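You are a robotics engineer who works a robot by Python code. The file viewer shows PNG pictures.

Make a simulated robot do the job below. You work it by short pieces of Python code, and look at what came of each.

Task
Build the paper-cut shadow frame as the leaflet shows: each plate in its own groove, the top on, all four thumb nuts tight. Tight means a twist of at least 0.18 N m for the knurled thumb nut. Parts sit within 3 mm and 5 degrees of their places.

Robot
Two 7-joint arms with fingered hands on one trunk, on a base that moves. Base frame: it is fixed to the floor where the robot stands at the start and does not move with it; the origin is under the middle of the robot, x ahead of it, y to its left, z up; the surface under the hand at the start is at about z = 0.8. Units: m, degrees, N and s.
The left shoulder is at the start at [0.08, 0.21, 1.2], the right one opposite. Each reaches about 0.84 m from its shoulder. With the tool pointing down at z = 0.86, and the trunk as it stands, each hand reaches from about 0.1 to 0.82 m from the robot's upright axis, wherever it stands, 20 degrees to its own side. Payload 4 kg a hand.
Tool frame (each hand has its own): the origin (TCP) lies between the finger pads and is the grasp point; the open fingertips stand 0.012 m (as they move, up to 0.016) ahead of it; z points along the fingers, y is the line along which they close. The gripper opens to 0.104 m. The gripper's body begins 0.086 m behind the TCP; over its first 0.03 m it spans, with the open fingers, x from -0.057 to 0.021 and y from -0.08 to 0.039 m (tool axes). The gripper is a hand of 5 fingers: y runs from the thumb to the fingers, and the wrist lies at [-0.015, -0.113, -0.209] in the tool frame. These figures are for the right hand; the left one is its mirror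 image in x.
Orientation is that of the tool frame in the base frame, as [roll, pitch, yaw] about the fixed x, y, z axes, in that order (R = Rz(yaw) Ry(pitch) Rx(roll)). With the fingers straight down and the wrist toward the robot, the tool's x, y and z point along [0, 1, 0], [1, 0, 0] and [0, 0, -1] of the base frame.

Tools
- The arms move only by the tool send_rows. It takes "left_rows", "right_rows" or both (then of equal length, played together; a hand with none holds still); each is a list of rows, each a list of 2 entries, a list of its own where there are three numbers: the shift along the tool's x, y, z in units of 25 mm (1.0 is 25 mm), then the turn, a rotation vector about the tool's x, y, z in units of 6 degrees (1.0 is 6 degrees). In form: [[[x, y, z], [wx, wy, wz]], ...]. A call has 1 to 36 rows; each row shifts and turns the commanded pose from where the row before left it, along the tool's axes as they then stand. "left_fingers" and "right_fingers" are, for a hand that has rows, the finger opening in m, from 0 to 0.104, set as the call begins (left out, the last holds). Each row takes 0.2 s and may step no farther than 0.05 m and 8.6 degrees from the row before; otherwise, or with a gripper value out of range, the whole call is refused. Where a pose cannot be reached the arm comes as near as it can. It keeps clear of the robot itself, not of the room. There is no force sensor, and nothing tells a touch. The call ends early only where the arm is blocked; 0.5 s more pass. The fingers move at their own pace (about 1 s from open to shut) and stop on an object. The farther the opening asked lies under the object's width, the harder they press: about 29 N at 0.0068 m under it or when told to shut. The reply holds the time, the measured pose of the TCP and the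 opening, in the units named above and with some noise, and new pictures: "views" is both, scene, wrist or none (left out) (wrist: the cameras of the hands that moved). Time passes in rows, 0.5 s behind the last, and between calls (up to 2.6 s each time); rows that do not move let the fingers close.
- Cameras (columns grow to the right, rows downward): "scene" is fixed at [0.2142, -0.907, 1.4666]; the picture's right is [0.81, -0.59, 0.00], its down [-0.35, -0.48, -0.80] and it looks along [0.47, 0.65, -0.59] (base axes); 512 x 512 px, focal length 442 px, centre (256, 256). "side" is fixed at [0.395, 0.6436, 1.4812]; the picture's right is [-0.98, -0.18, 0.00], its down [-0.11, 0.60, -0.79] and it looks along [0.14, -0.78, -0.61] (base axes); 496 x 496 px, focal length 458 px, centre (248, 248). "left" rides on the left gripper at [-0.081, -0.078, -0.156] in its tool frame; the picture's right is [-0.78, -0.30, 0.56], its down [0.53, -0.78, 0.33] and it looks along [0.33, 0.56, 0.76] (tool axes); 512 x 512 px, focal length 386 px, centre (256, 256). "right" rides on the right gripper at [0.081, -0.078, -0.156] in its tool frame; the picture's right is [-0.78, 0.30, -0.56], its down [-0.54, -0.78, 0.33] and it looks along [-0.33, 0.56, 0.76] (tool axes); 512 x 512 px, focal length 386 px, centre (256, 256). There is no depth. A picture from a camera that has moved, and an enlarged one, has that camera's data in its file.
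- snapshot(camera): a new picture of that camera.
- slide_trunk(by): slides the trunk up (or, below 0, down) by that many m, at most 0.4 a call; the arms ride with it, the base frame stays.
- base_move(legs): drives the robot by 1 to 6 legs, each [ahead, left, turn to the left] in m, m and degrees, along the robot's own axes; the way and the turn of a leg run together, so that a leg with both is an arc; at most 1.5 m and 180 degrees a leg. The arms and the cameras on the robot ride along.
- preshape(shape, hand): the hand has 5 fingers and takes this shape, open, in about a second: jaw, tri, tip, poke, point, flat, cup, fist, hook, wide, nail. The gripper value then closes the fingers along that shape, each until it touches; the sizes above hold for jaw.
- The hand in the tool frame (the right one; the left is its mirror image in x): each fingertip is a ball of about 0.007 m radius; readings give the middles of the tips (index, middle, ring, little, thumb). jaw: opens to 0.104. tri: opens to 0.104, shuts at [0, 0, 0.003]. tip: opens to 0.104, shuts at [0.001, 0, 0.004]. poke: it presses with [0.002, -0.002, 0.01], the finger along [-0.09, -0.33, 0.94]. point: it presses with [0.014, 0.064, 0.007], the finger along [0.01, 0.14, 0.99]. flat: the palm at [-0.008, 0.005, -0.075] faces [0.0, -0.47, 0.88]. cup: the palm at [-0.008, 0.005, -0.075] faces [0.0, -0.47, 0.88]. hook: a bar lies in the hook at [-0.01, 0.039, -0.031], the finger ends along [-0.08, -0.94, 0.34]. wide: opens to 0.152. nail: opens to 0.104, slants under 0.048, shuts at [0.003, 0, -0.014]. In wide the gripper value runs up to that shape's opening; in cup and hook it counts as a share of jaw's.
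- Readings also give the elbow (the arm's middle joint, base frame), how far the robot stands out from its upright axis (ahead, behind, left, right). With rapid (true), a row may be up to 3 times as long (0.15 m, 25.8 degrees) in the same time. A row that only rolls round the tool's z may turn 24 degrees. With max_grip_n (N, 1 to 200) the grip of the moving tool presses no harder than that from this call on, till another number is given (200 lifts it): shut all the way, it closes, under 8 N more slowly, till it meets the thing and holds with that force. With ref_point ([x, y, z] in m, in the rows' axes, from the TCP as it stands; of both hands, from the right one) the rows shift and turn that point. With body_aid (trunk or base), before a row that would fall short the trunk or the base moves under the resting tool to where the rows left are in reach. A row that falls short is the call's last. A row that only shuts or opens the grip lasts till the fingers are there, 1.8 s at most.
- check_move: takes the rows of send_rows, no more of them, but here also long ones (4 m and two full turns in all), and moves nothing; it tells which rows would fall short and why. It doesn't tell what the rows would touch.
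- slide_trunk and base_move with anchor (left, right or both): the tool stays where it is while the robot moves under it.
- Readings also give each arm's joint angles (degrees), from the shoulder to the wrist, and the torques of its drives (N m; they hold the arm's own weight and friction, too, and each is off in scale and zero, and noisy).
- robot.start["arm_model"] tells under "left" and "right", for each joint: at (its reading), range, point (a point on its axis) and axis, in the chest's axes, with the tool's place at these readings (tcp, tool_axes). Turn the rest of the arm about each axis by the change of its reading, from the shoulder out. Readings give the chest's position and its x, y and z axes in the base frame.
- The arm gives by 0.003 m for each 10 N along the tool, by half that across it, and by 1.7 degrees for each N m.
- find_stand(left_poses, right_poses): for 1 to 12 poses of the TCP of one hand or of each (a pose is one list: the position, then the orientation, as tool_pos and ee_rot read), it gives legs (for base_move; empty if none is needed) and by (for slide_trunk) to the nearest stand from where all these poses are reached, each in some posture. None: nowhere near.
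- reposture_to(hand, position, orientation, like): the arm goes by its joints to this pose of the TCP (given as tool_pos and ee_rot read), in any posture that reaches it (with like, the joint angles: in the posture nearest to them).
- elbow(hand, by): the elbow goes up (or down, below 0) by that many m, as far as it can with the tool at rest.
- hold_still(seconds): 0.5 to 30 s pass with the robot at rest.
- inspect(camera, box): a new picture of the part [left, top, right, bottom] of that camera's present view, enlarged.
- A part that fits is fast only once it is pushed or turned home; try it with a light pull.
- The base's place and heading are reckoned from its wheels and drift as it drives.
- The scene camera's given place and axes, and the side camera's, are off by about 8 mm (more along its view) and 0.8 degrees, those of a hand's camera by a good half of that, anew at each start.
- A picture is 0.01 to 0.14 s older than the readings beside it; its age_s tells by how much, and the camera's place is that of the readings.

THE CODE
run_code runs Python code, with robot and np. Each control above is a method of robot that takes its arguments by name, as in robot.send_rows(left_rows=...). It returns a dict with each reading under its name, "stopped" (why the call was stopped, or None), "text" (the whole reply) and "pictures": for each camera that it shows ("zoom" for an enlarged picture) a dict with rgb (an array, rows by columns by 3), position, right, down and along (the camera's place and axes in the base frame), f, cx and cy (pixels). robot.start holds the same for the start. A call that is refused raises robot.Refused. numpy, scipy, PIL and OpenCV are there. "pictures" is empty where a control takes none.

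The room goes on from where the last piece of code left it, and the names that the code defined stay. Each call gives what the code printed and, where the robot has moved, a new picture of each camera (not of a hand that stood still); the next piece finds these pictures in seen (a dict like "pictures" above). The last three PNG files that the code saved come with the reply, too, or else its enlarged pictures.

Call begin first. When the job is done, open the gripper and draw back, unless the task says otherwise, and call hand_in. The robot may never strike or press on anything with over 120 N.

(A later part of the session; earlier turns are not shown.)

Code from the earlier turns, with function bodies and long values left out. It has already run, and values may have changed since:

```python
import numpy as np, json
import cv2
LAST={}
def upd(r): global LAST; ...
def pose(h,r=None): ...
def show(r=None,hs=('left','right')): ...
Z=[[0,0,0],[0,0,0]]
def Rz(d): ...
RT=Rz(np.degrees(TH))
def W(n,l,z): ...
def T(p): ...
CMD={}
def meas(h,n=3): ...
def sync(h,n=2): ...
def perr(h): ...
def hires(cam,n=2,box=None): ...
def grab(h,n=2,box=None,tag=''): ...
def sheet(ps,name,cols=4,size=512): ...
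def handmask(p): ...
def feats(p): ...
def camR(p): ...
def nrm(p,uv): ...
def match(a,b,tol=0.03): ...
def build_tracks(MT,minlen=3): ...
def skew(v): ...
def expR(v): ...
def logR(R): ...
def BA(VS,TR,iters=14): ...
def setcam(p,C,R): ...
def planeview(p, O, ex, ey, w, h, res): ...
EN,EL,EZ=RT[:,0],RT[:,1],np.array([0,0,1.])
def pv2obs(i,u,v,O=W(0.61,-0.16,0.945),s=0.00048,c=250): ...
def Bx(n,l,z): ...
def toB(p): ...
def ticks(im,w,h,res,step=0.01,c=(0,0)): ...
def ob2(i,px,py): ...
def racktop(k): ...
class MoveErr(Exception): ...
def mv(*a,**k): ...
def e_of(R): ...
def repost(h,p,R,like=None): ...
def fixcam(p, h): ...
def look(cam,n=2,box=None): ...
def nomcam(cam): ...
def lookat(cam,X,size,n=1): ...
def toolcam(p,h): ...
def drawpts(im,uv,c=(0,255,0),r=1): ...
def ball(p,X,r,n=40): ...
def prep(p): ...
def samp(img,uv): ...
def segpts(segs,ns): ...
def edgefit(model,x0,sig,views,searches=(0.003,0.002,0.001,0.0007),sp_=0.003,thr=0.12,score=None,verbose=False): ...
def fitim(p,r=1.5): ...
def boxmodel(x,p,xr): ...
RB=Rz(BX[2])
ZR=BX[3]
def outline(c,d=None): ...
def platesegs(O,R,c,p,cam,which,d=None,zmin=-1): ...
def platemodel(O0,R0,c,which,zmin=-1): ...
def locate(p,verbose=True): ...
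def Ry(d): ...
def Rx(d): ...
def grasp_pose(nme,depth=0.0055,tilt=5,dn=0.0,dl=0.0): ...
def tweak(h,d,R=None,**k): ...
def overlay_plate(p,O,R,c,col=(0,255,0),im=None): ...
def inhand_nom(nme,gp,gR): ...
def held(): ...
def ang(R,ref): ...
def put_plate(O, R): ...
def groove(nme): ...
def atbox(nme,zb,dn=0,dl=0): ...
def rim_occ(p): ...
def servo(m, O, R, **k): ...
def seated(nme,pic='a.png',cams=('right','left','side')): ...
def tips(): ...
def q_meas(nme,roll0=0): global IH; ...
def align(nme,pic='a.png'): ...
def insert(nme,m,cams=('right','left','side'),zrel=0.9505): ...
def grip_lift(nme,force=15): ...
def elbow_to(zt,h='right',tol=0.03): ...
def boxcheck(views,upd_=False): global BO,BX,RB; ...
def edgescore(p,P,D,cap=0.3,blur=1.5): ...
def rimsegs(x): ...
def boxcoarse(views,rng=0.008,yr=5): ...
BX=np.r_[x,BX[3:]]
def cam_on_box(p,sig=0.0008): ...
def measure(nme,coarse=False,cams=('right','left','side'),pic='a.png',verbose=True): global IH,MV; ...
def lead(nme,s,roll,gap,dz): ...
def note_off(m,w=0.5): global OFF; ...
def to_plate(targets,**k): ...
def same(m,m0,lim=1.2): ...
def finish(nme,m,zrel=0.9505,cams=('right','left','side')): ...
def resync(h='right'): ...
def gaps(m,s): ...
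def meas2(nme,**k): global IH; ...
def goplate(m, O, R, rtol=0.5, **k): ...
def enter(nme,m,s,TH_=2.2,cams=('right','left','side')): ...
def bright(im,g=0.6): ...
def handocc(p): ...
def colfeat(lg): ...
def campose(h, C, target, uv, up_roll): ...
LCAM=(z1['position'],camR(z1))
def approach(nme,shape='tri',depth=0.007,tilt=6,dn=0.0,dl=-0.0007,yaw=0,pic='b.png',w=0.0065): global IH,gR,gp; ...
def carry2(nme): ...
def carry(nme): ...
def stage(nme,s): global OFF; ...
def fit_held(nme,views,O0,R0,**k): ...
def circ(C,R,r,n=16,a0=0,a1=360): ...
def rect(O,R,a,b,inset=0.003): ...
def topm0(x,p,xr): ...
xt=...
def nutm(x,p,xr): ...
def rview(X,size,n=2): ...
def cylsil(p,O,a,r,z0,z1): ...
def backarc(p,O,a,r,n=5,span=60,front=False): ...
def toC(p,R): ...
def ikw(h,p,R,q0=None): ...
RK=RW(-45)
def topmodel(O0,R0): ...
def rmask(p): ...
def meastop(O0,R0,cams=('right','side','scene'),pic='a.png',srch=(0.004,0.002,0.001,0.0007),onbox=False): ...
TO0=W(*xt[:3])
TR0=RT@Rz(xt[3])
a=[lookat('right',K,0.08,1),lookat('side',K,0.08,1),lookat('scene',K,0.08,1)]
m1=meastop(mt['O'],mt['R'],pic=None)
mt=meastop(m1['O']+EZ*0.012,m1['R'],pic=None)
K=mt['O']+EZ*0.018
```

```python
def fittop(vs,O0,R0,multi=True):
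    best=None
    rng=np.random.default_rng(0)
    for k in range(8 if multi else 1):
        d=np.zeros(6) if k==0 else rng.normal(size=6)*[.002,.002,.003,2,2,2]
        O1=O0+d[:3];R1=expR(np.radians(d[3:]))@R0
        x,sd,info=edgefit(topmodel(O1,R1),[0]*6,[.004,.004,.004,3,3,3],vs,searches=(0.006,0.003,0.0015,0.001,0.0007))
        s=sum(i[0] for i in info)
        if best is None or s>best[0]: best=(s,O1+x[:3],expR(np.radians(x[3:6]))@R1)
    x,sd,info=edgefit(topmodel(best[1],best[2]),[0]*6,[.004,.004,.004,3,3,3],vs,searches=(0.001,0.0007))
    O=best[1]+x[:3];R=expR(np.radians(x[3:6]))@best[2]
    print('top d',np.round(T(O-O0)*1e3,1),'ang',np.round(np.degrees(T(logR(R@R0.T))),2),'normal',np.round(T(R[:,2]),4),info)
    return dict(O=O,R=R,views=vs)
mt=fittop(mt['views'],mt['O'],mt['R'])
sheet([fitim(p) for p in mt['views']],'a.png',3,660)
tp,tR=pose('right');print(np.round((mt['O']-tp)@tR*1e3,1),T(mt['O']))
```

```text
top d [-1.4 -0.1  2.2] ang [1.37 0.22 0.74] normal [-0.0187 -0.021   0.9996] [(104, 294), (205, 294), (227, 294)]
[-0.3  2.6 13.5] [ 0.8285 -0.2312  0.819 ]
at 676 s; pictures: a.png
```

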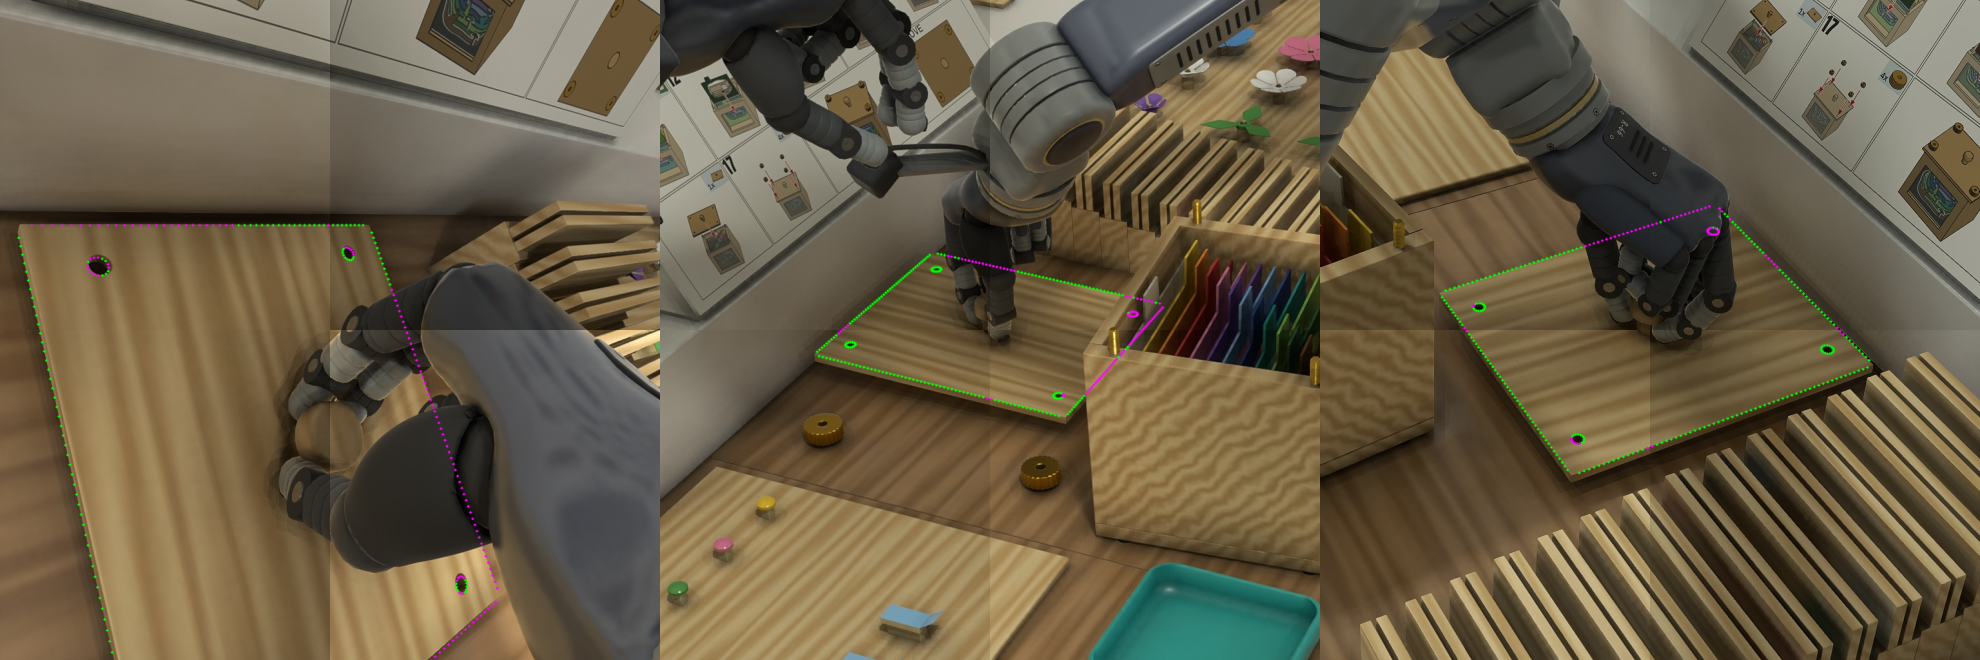

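```python
def relto(O,R,h='right'):
    p,Rc=CMD[h];return Rc.T@(O-p),Rc.T@R
def toolfor(rel,O,R):
    Rt=R@rel[1].T;return O-Rt@rel[0],Rt
rel=relto(mt['O'],mt['R'])
RTOP=RB@Rz(90)
print(np.degrees(logR(RTOP@mt['R'].T)))
p0=CMD['right'][0];Rl=RT@Rz(-1)
mv('right',[(p0+EZ*0.03,RK,0.01),(*toolfor(rel,W(0.82,-0.235,0.90),Rl),0.02),(*toolfor(rel,W(0.81,-0.24,0.985),Rl),0.02)],pad=1);tips()
mv('right',[(*toolfor(rel,W(0.73,-0.23,0.99),RT@Rz(45)),0.015),(*toolfor(rel,Bx(0,0,0.985),RTOP),0.015)],rstep=4,pad=3);tips();show(hs=['right'])
def topviews(O0,cams=('right','left','side','scene')):
    vs=[]
    for c in cams:
        if c=='right':
            p=look('right');locate(p,True);rmask(p)
        else:
            p=lookat(c,O0,0.28,2)
            if c=='left': setcam(p,*LCAM)
        vs.append(p)
    return vs
mt=fittop(topviews(Bx(0,0,0.97)),Bx(0,0,0.985),RTOP)
sheet([fitim(p) for p in mt['views']],'a.png',2,900)
```

```text
[-1.8114  0.1318 96.2403]
w 0.0149 tips [0.0083, 0.014, 0.0026] [-0.0091, 0.0119, 0.0037] [0.0, -0.0139, 0.0024] (array([-1.1, -0.5, -1.8]), array([ 0.14, -0.01,  0.66]))
w 0.0142 tips [0.0091, 0.0126, 0.0031] [-0.0091, 0.0119, 0.0037] [-0.0006, -0.014, 0.0026] (array([-2.7,  0.2, -2.7]), array([ 0.51, -0.01,  0.36]))
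right [0.5566, -0.2617, 0.9968] [179.5, 1.3, 131.0] w 0.0142 q [46.5, 80.5, -116.8, 120.0, 40.6, -41.9, 42.6] el [0.3863, -0.6214, 1.2891]
locate right 59 / 66 [ 0.2 -0.6  0.1] [-0.05  0.05  0.04]
top d [-1.4  0.2 -1.4] ang [1.35 0.21 1.82] normal [ 0.0041 -0.0234  0.9997] [(133, 294), (147, 294), (187, 294), (120, 294)]
at 686 s; pictures: scene, right, side, a.png
```

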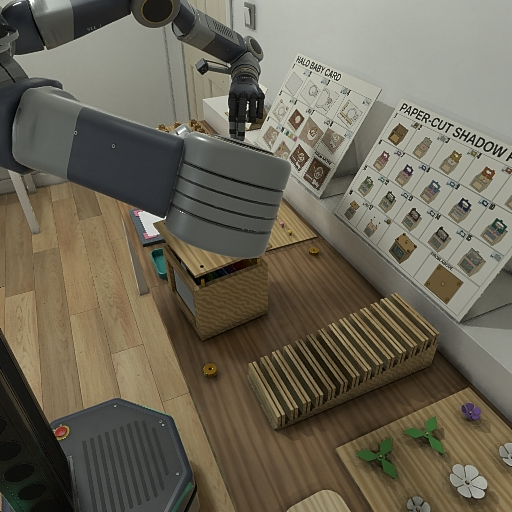

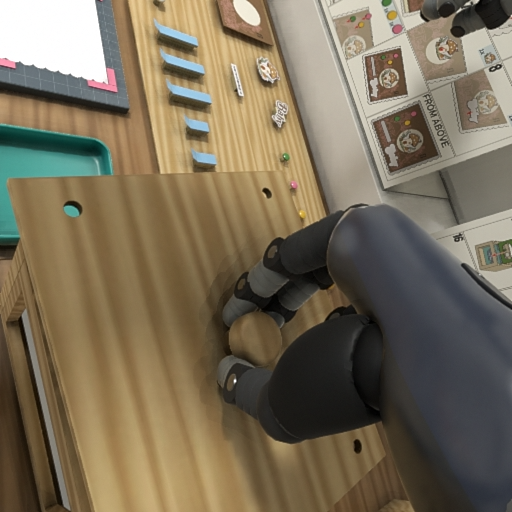

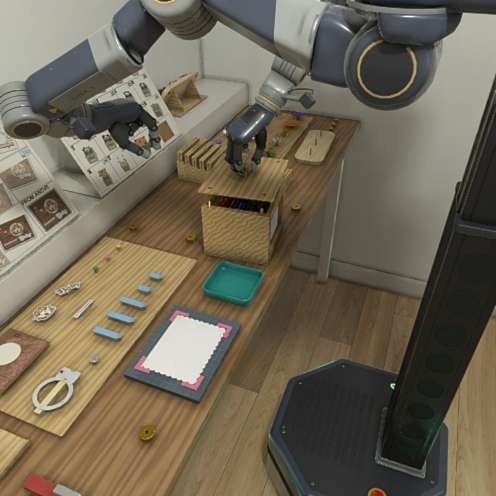

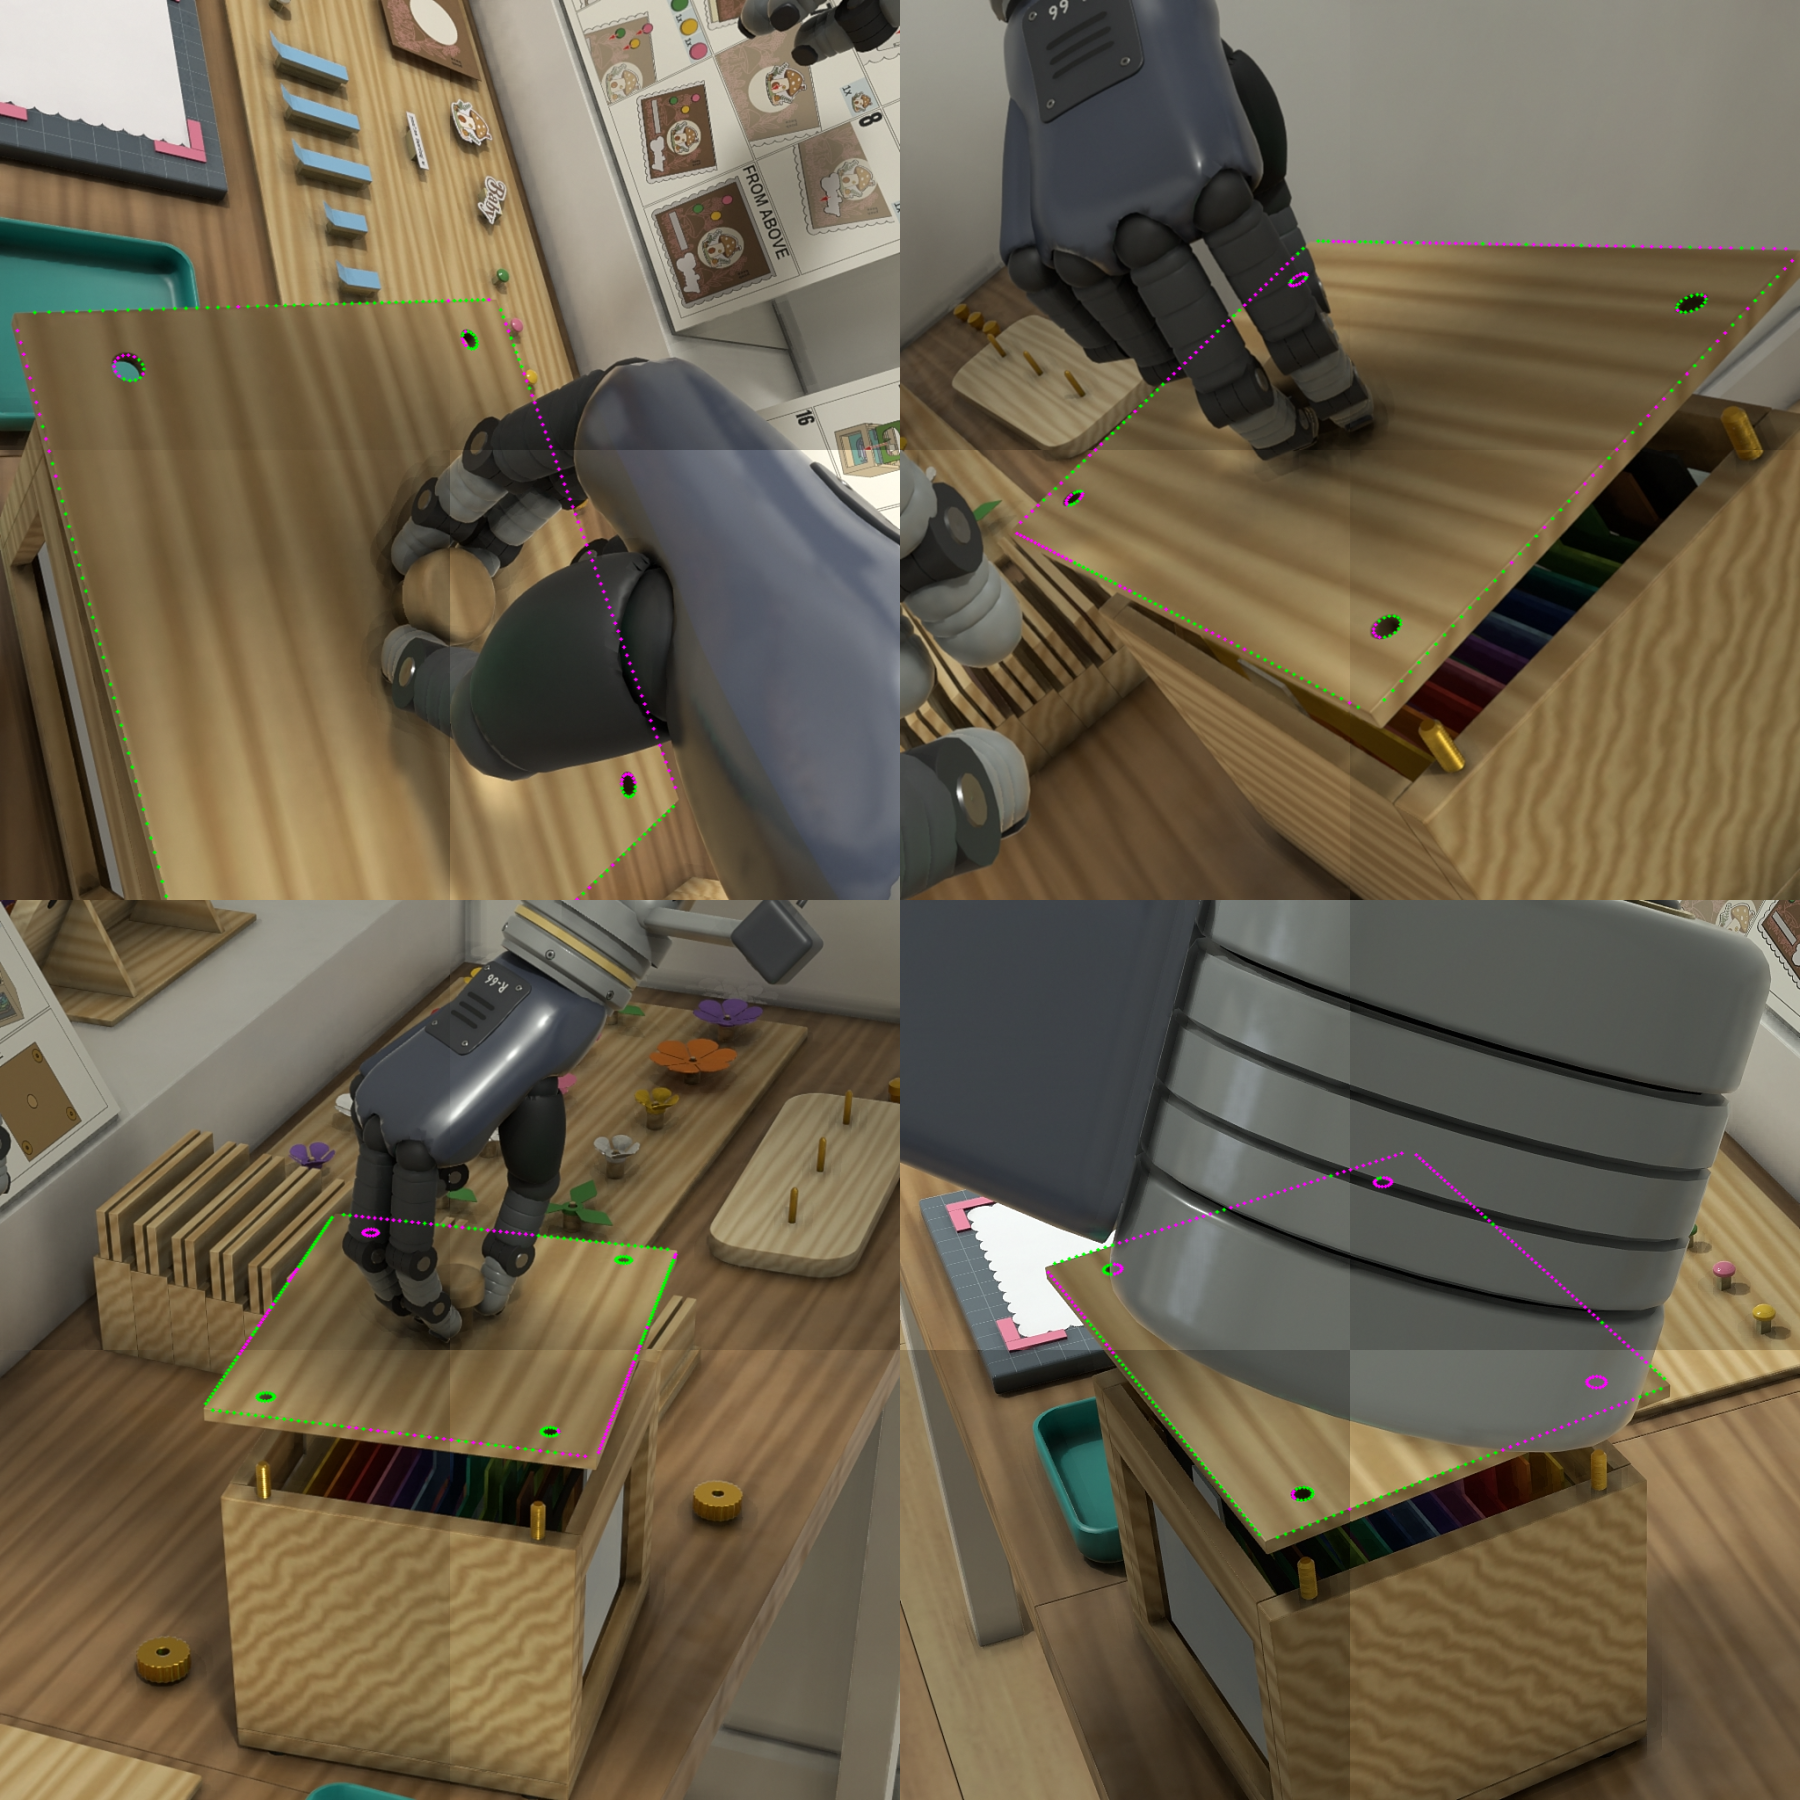

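```python
SP={k:(sn*0.0599,sl*0.0819) for k,(sn,sl) in dict(FL=(-1,1),FR=(-1,-1),BL=(1,1),BR=(1,-1)).items()}
def topocc(p,O,R,th=0.005):
    C=np.array(p['position'])
    def occ(P):
        o=np.zeros(len(P),bool)
        for dz in(0,-th):
            a=(C-O)@R-[0,0,dz];b=(P-O)@R-[0,0,dz];t=a[2]/(a[2]-b[:,2]);X=a+(b-a)*t[:,None]
            o|=(t>0)&(t<0.999)&(abs(X[:,0])<0.099)&(abs(X[:,1])<0.083)
        return o
    return occ
def boxouter(p,xr=None,studs=True,z0=None):
    # studs and the outline of the box below the rim
    S=[];c=toB(p['position']);on,ol=BX[7],BX[6]
    if studs:
        for k,(n,l) in SP.items(): S+=cylsil(p,Bx(n,l,0),EZ,0.00295,(ZR+0.002) if z0 is None else z0,0.949)
    for sn in(1,-1):
        for sl in(1,-1):
            if (sn*c[0]>on)!=(sl*c[1]>ol): S.append((Bx(sn*on,sl*ol,0.82),Bx(sn*on,sl*ol,ZR-0.003)))
    for s in(1,-1):
        if s*c[0]>on: S.append((Bx(s*on,-ol+.005,ZR),Bx(s*on,ol-.005,ZR)))
        if s*c[1]>ol: S.append((Bx(-on+.005,s*ol,ZR),Bx(on-.005,s*ol,ZR)))
    return S
def cam_on_studs(p,O,R,sig=0.0007):
    p['occ']=topocc(p,O,R);S=boxouter(p)
    x,sd,info=edgefit(lambda x,q,xr:[(a+x,b+x) for a,b in S],[0,0,0],[sig]*3,[p],searches=(0.0015,0.0008),sp_=0.002)
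    p.pop('occ');p['fit0']=p['fit']
    if info[0][0]>15: setcam(p,p['position']-x,camR(p))
    return p['cam'],np.round(T(x)*1e3,1),info[0][0]
def holes(m):
    out={}
    for k,(n,l) in SP.items():
        X=m['O']+m['R']@np.array([l,-n,0])-m['R'][:,2]*0.005;b=toB(X);out[k]=np.round((b-[n,l,0.9516])*1e3,1)
    return out
def mtop(O0,R0,multi=False,pic='a.png'):
    vs=topviews(O0-EZ*0.01)
    for p in vs[1:]: print(cam_on_studs(p,O0,R0),end=' ')
    print()
    m=fittop(vs,O0,R0,multi);print(holes(m))
    ims=[]
    for p in vs:
        im=fitim(p)
        if 'fit0' in p: uv,tg,ok=p['fit0'];drawpts(im,uv[ok],(0,255,255),1.2)
        ims.append(im)
    sheet(ims,pic,2,900);return m
rel=relto(mt['O'],mt['R'])
mv('right',[(*toolfor(rel,Bx(0,0,0.975),RTOP),0.005),(*toolfor(rel,Bx(0,0,0.964),RTOP),0.004)],rstep=1,pad=3);tips()
mt=mtop(Bx(0,0,0.964),RTOP,True)
```

```text
w 0.0142 tips [0.0091, 0.0126, 0.0031] [-0.0091, 0.0119, 0.0037] [-0.0001, -0.0137, 0.0034] (array([-1.3,  0.7, -3.4]), array([ 0.55, -0.29,  0.47]))
locate right 61 / 70 [-0.4 -0.7 -0. ] [-0.03 -0.01  0.05]
('left', array([ 0.7, -0.6,  0.3]), 199) ('side', array([ 0. , -0.6, -0. ]), 252) ('scene', array([ 0.4,  0.9, -0.6]), 223) 
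top d [ 0.6  0.6 -0.6] ang [-0.03 -0.19 -0.25] normal [-0.0033  0.0006  1.    ] [(121, 294), (154, 294), (173, 294), (101, 294)]
{'FL': array([1. , 0.8, 6.5]), 'FR': array([0.3, 0.8, 6.6]), 'BL': array([1. , 0.3, 6.9]), 'BR': array([0.3, 0.3, 7. ])}
at 688 s; pictures: scene, right, side, a.png
```

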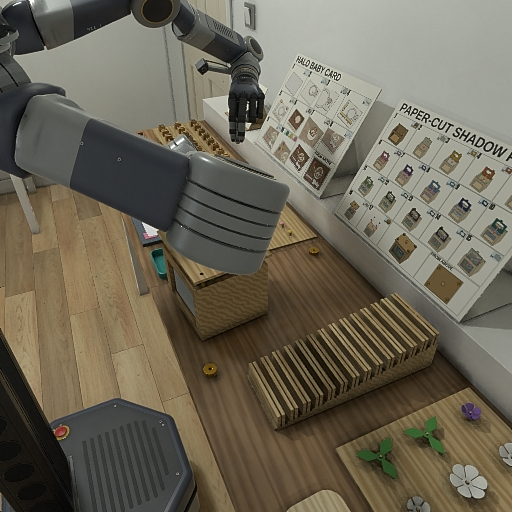

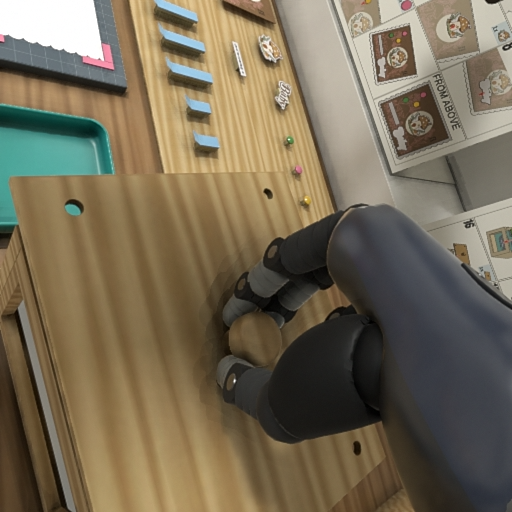

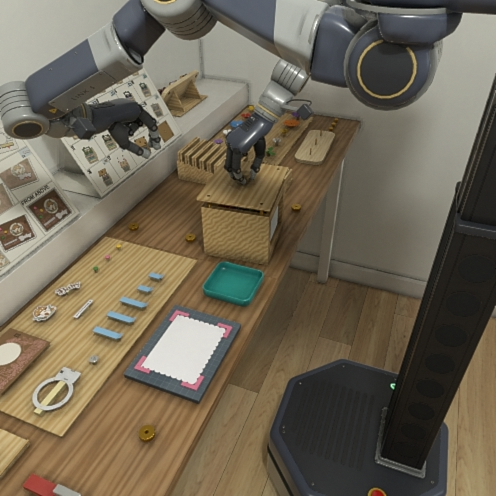

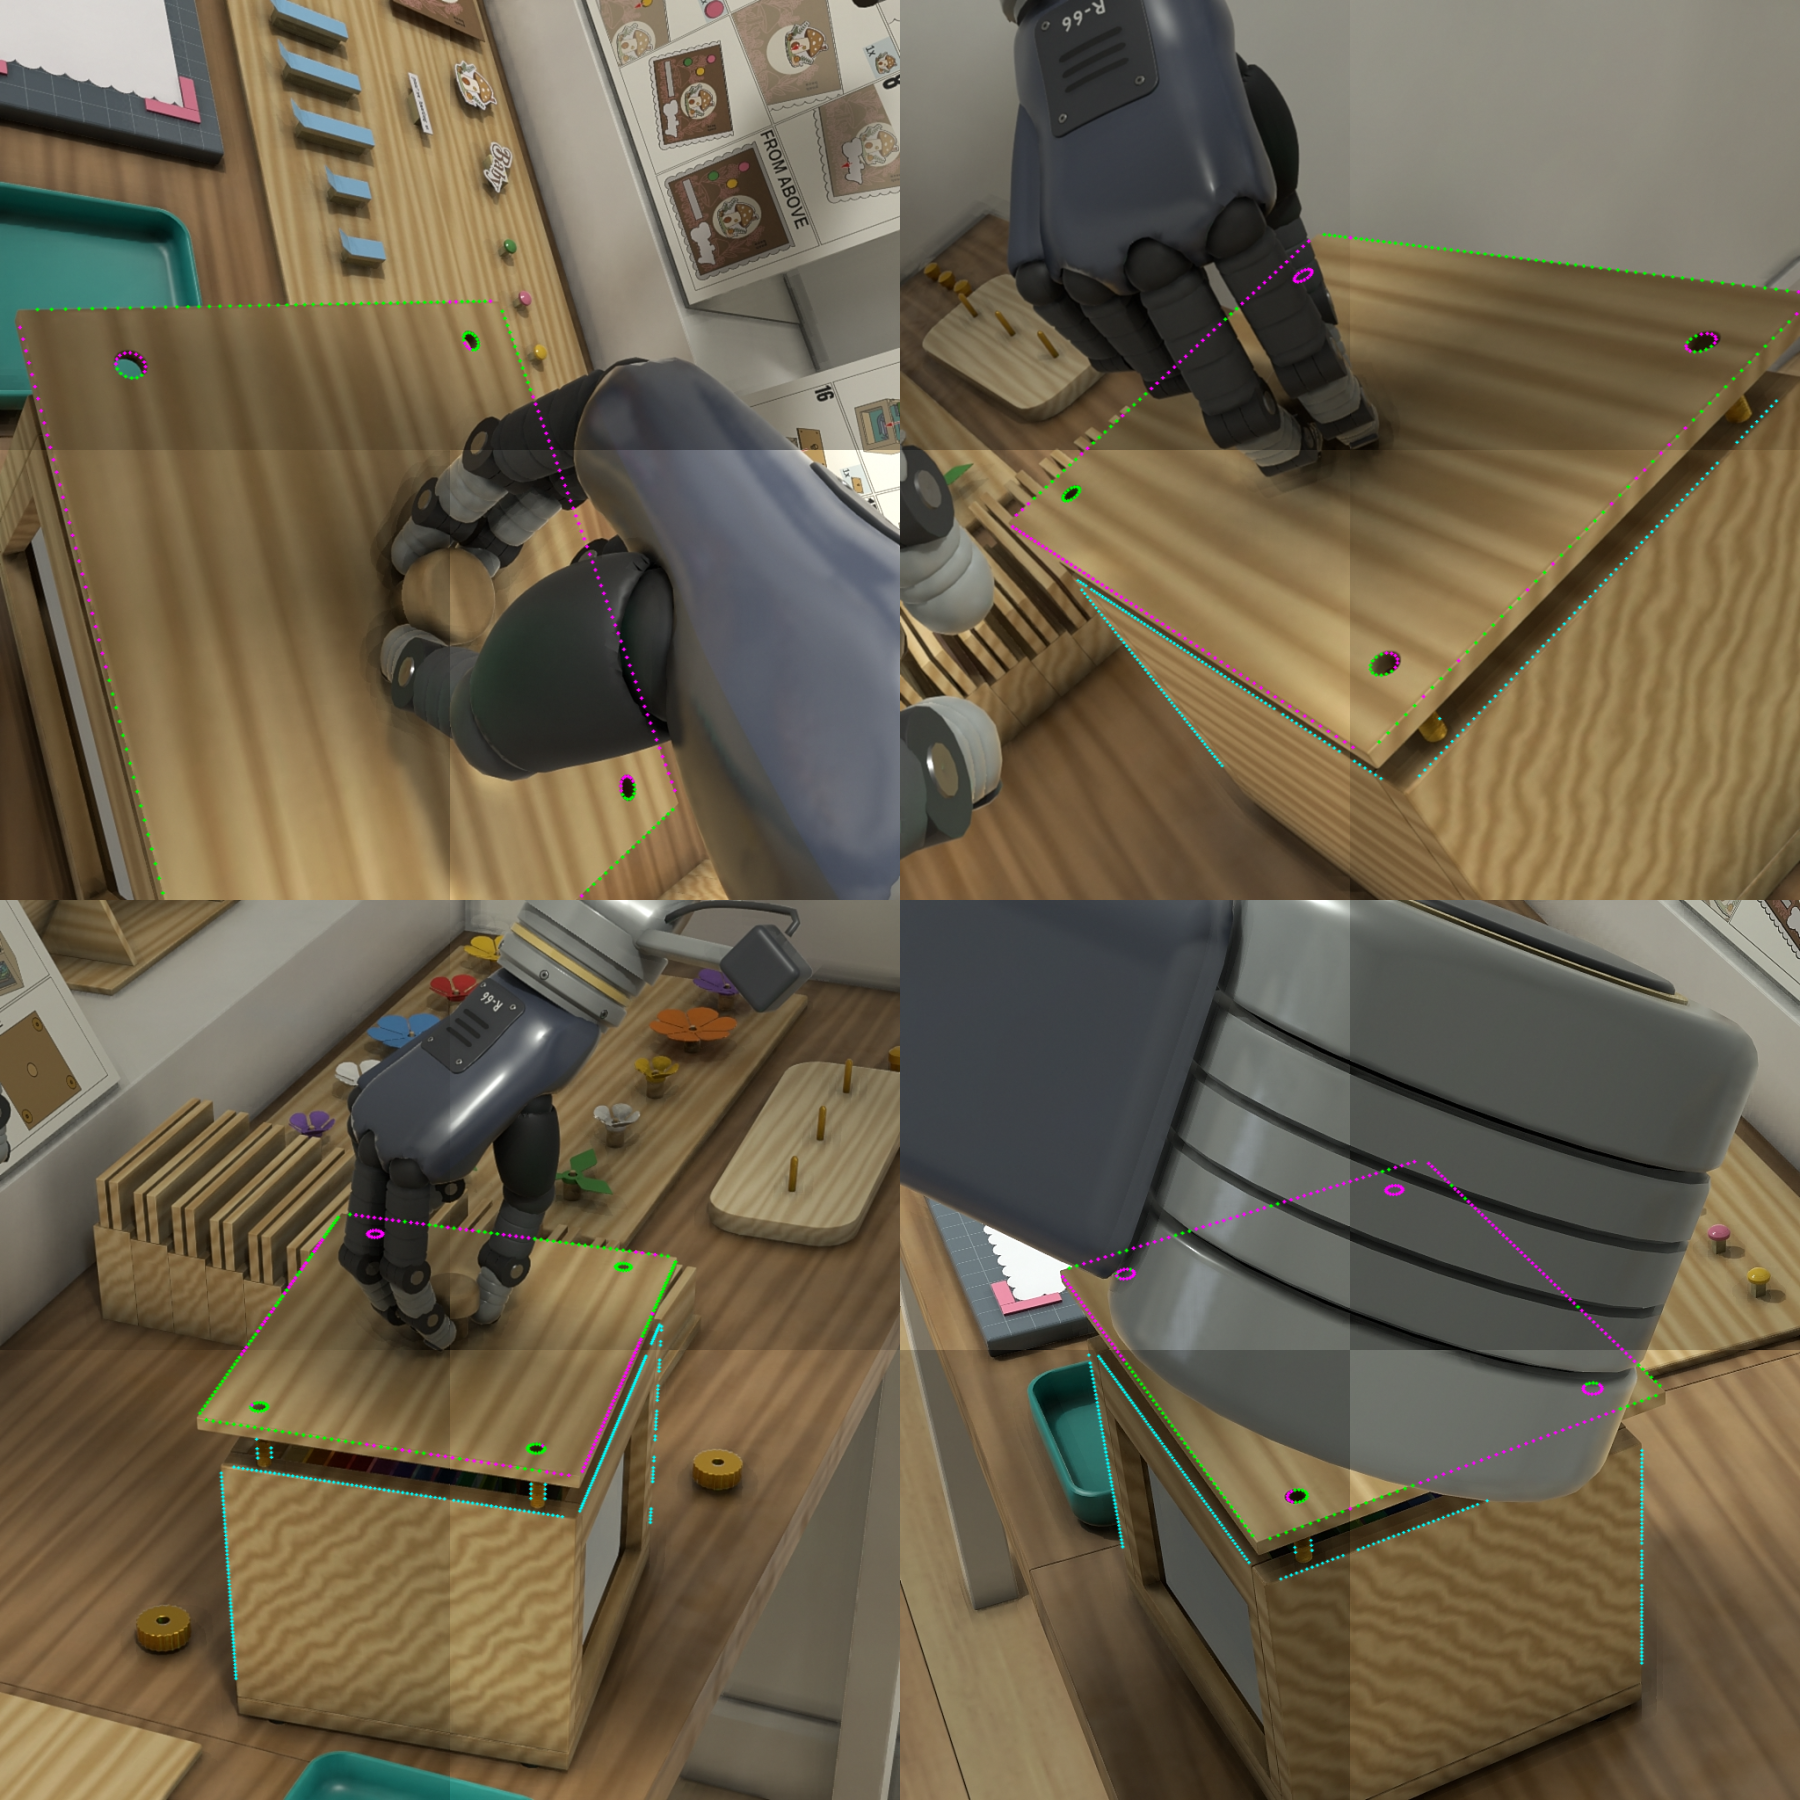

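```python
rel=relto(mt['O'],mt['R'])
mv('right',[(*toolfor(rel,Bx(0,0,0.9585),RTOP),0.002)],rstep=1,pad=3);tips()
mt=mtop(Bx(0,0,0.9585),RTOP,False)
```

```text
w 0.0142 tips [0.0086, 0.0128, 0.0025] [-0.0091, 0.0119, 0.0037] [-0.0001, -0.0137, 0.0034] (array([-1.5,  0.6, -2.4]), array([ 0.52, -0.48,  0.21]))
locate right 58 / 68 [-0.1 -0.3 -0.4] [-0.02 -0.02  0.04]
('left', array([ 0.7, -0.5,  0.3]), 150) ('side', array([ 0. , -0.7, -0.1]), 230) ('scene', array([ 0.4,  0.9, -0.6]), 196) 
top d [-0.7  2.  -0.8] ang [-1.48 -0.6  -2.69] normal [-0.0099  0.0261  0.9996] [(81, 294), (121, 294), (147, 294), (56, 294)]
{'FL': array([ 3.5,  4.6, -1.6]), 'FR': array([-4.2,  4.9,  2.8]), 'BL': array([ 3.4, -1. , -0.5]), 'BR': array([-4.3, -0.7,  3.8])}
at 689 s; pictures: scene, right, side, a.png
```

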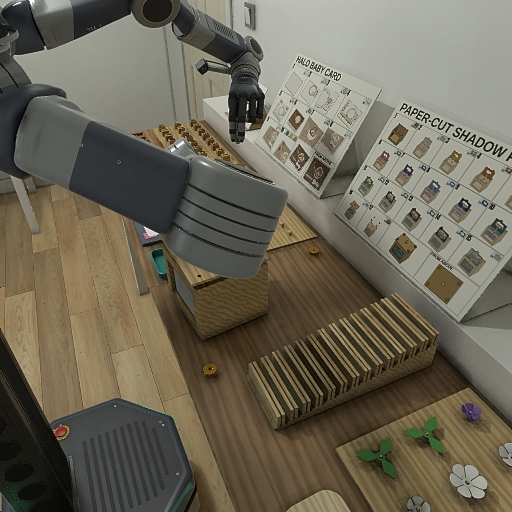

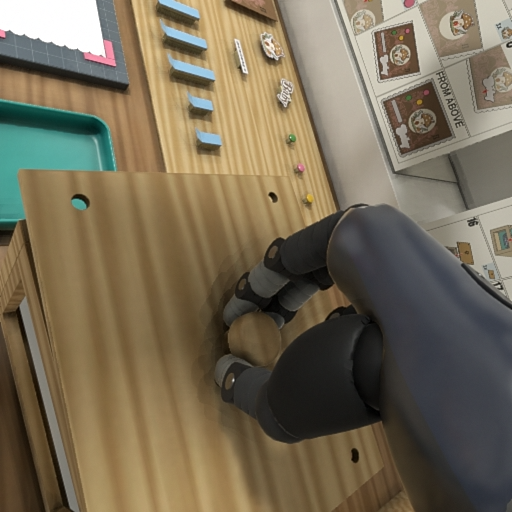

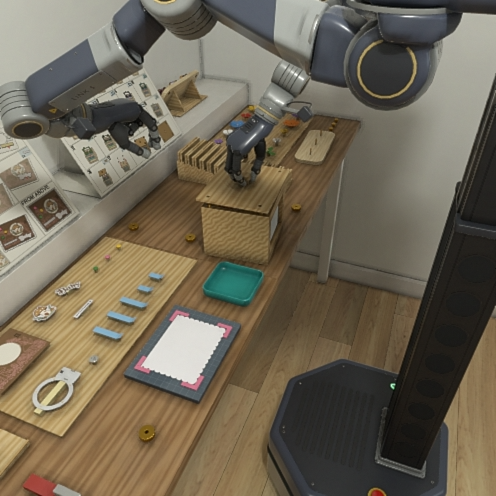

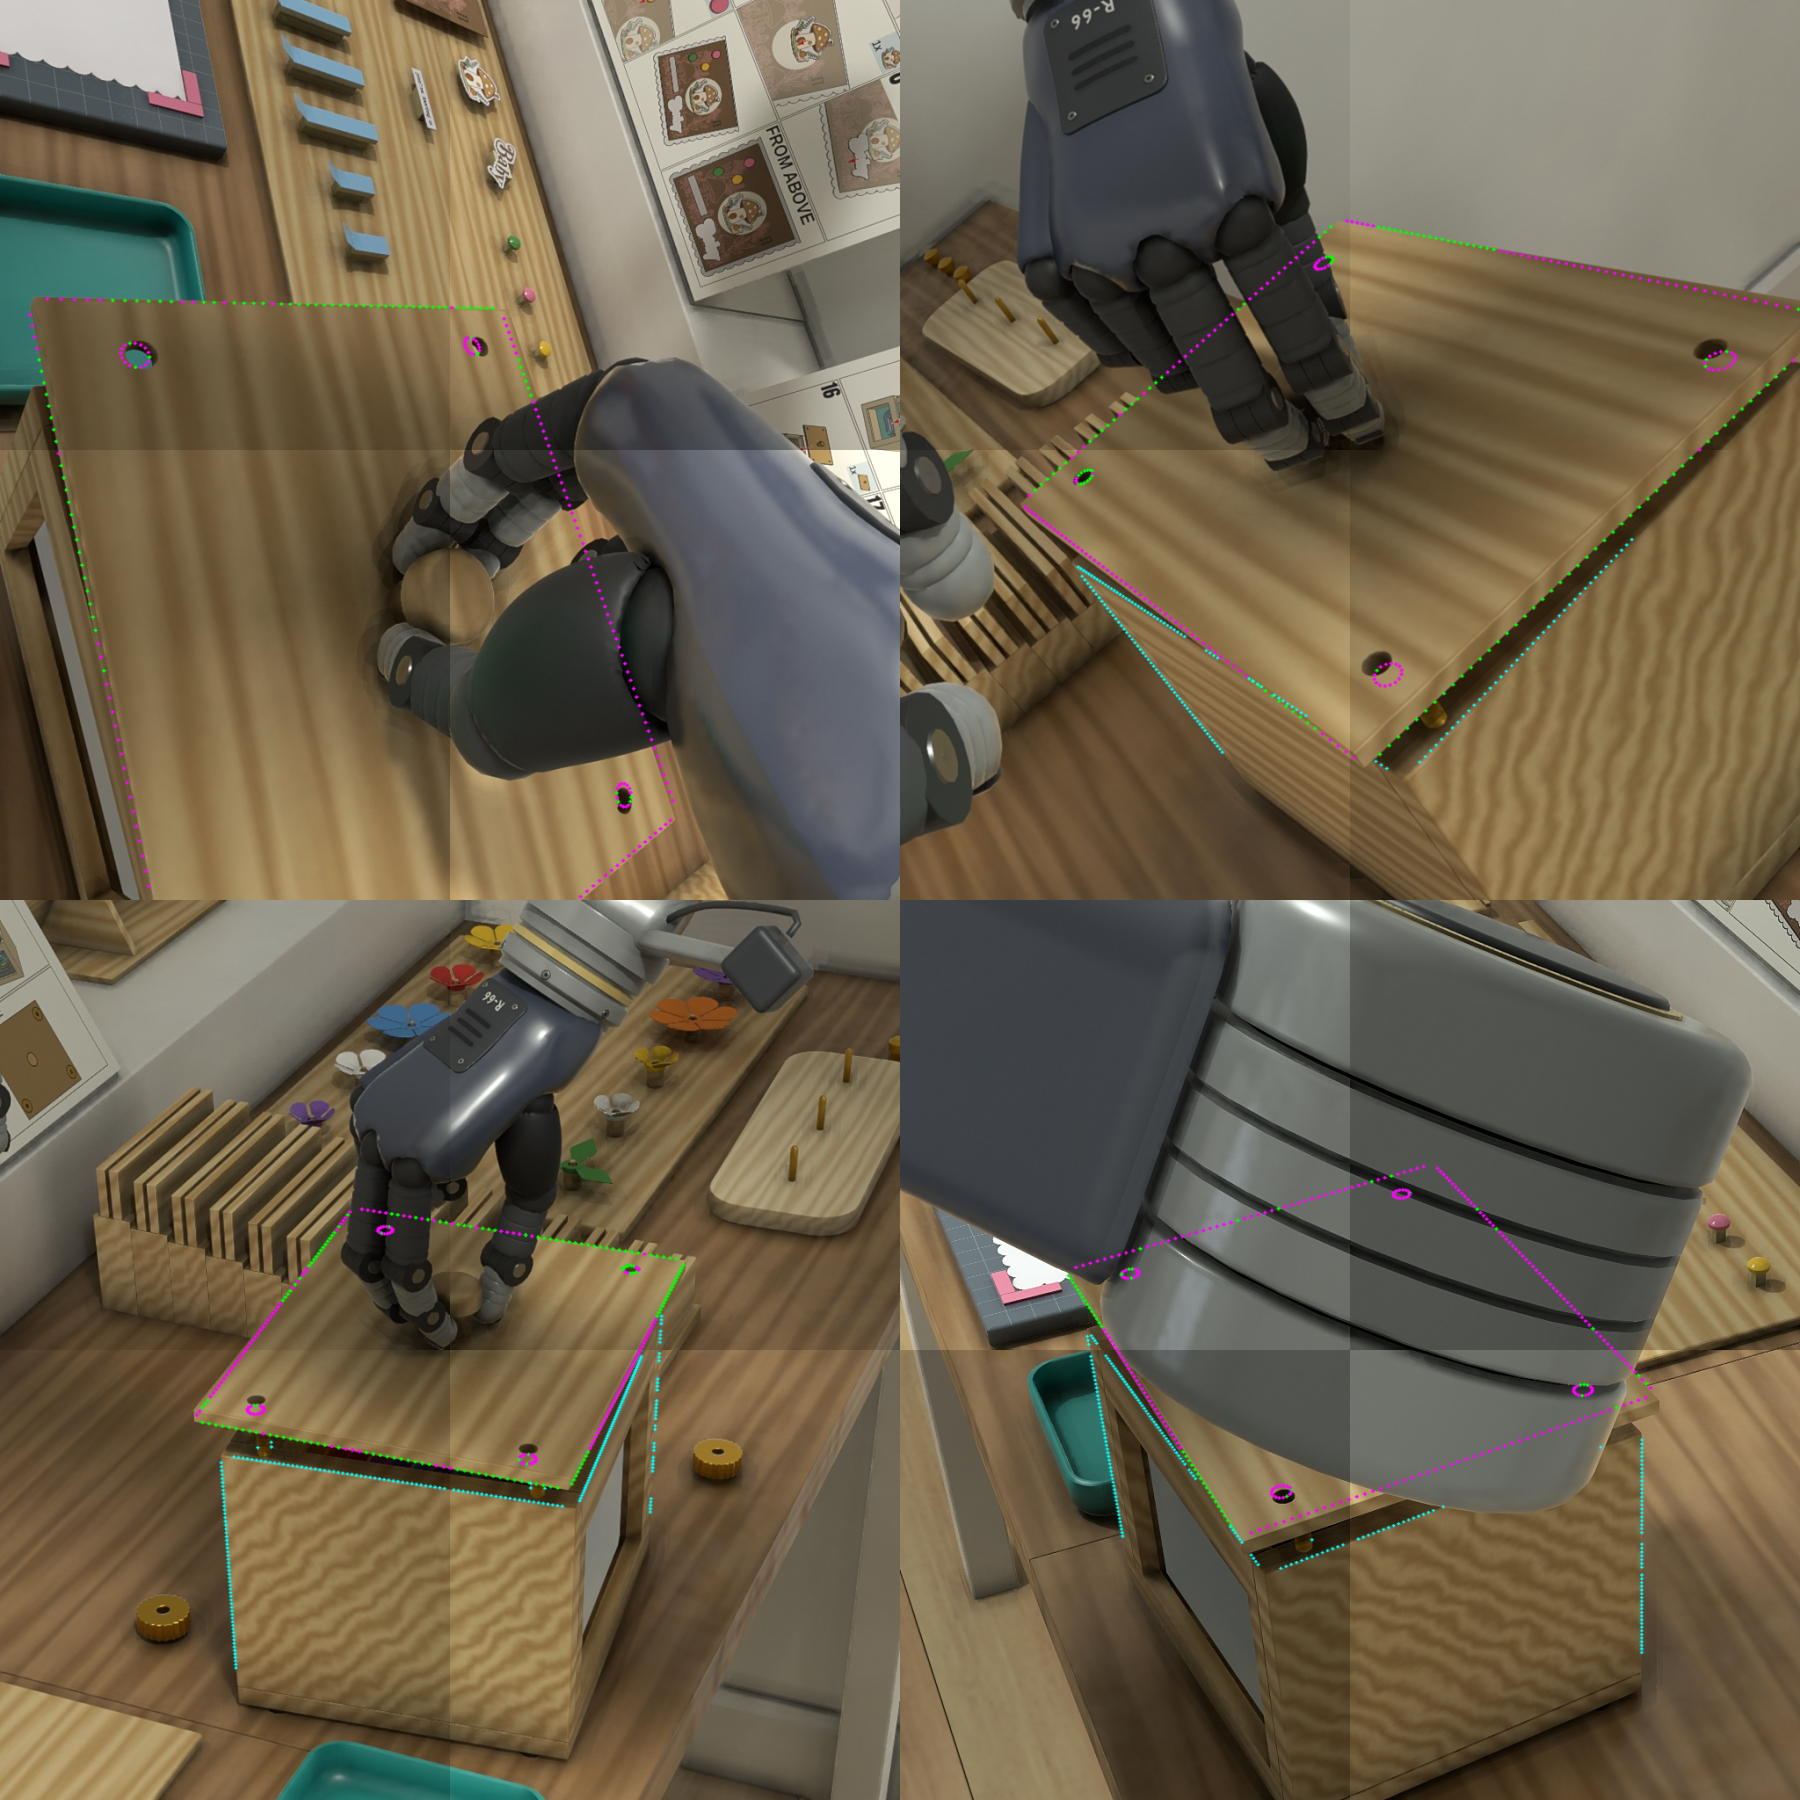

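```python
mt=fittop(mt['views'],Bx(0,0,0.9595),Rz(-2.8)@RTOP,True);print(holes(mt))
upd(robot.hold_still(seconds=1.5));tips()
mt=mtop(mt['O'],mt['R'],False)
```

```text
top d [-0.3  0.1 -0.5] ang [-0.03 -0.29  0.01] normal [-0.0051  0.0006  1.    ] [(136, 294), (168, 294), (197, 294), (86, 294)]
{'FL': array([3.8, 2.9, 2. ]), 'FR': array([-4.1,  3.1,  2.1]), 'BL': array([ 3.7, -2.9,  2.6]), 'BR': array([-4.3, -2.7,  2.7])}
w 0.0138 tips [0.0086, 0.0128, 0.0025] [-0.0091, 0.0119, 0.0037] [-0.0001, -0.0137, 0.0034] (array([-1.7,  0.7, -2.3]), array([ 0.52, -0.48,  0.21]))
locate right 53 / 63 [-0.2 -0.3 -0.4] [-0.03 -0.02  0.04]
('left', array([ 0.7, -0.5,  0.4]), 142) ('side', array([ 0. , -0.7, -0.1]), 225) ('scene', array([ 0.4,  0.9, -0.6]), 183) 
top d [-0.7  2.2 -1.3] ang [-0.94  0.64  0.67] normal [0.0059 0.017  0.9998] [(68, 294), (121, 294), (108, 294), (54, 294)]
{'FL': array([2.3, 4.4, 0.2]), 'FR': array([-3.8,  4.5,  2.9]), 'BL': array([ 2.2, -0. , -0.7]), 'BR': array([-3.9,  0.1,  2.1])}
at 690 s; pictures: scene, side, a.png
```

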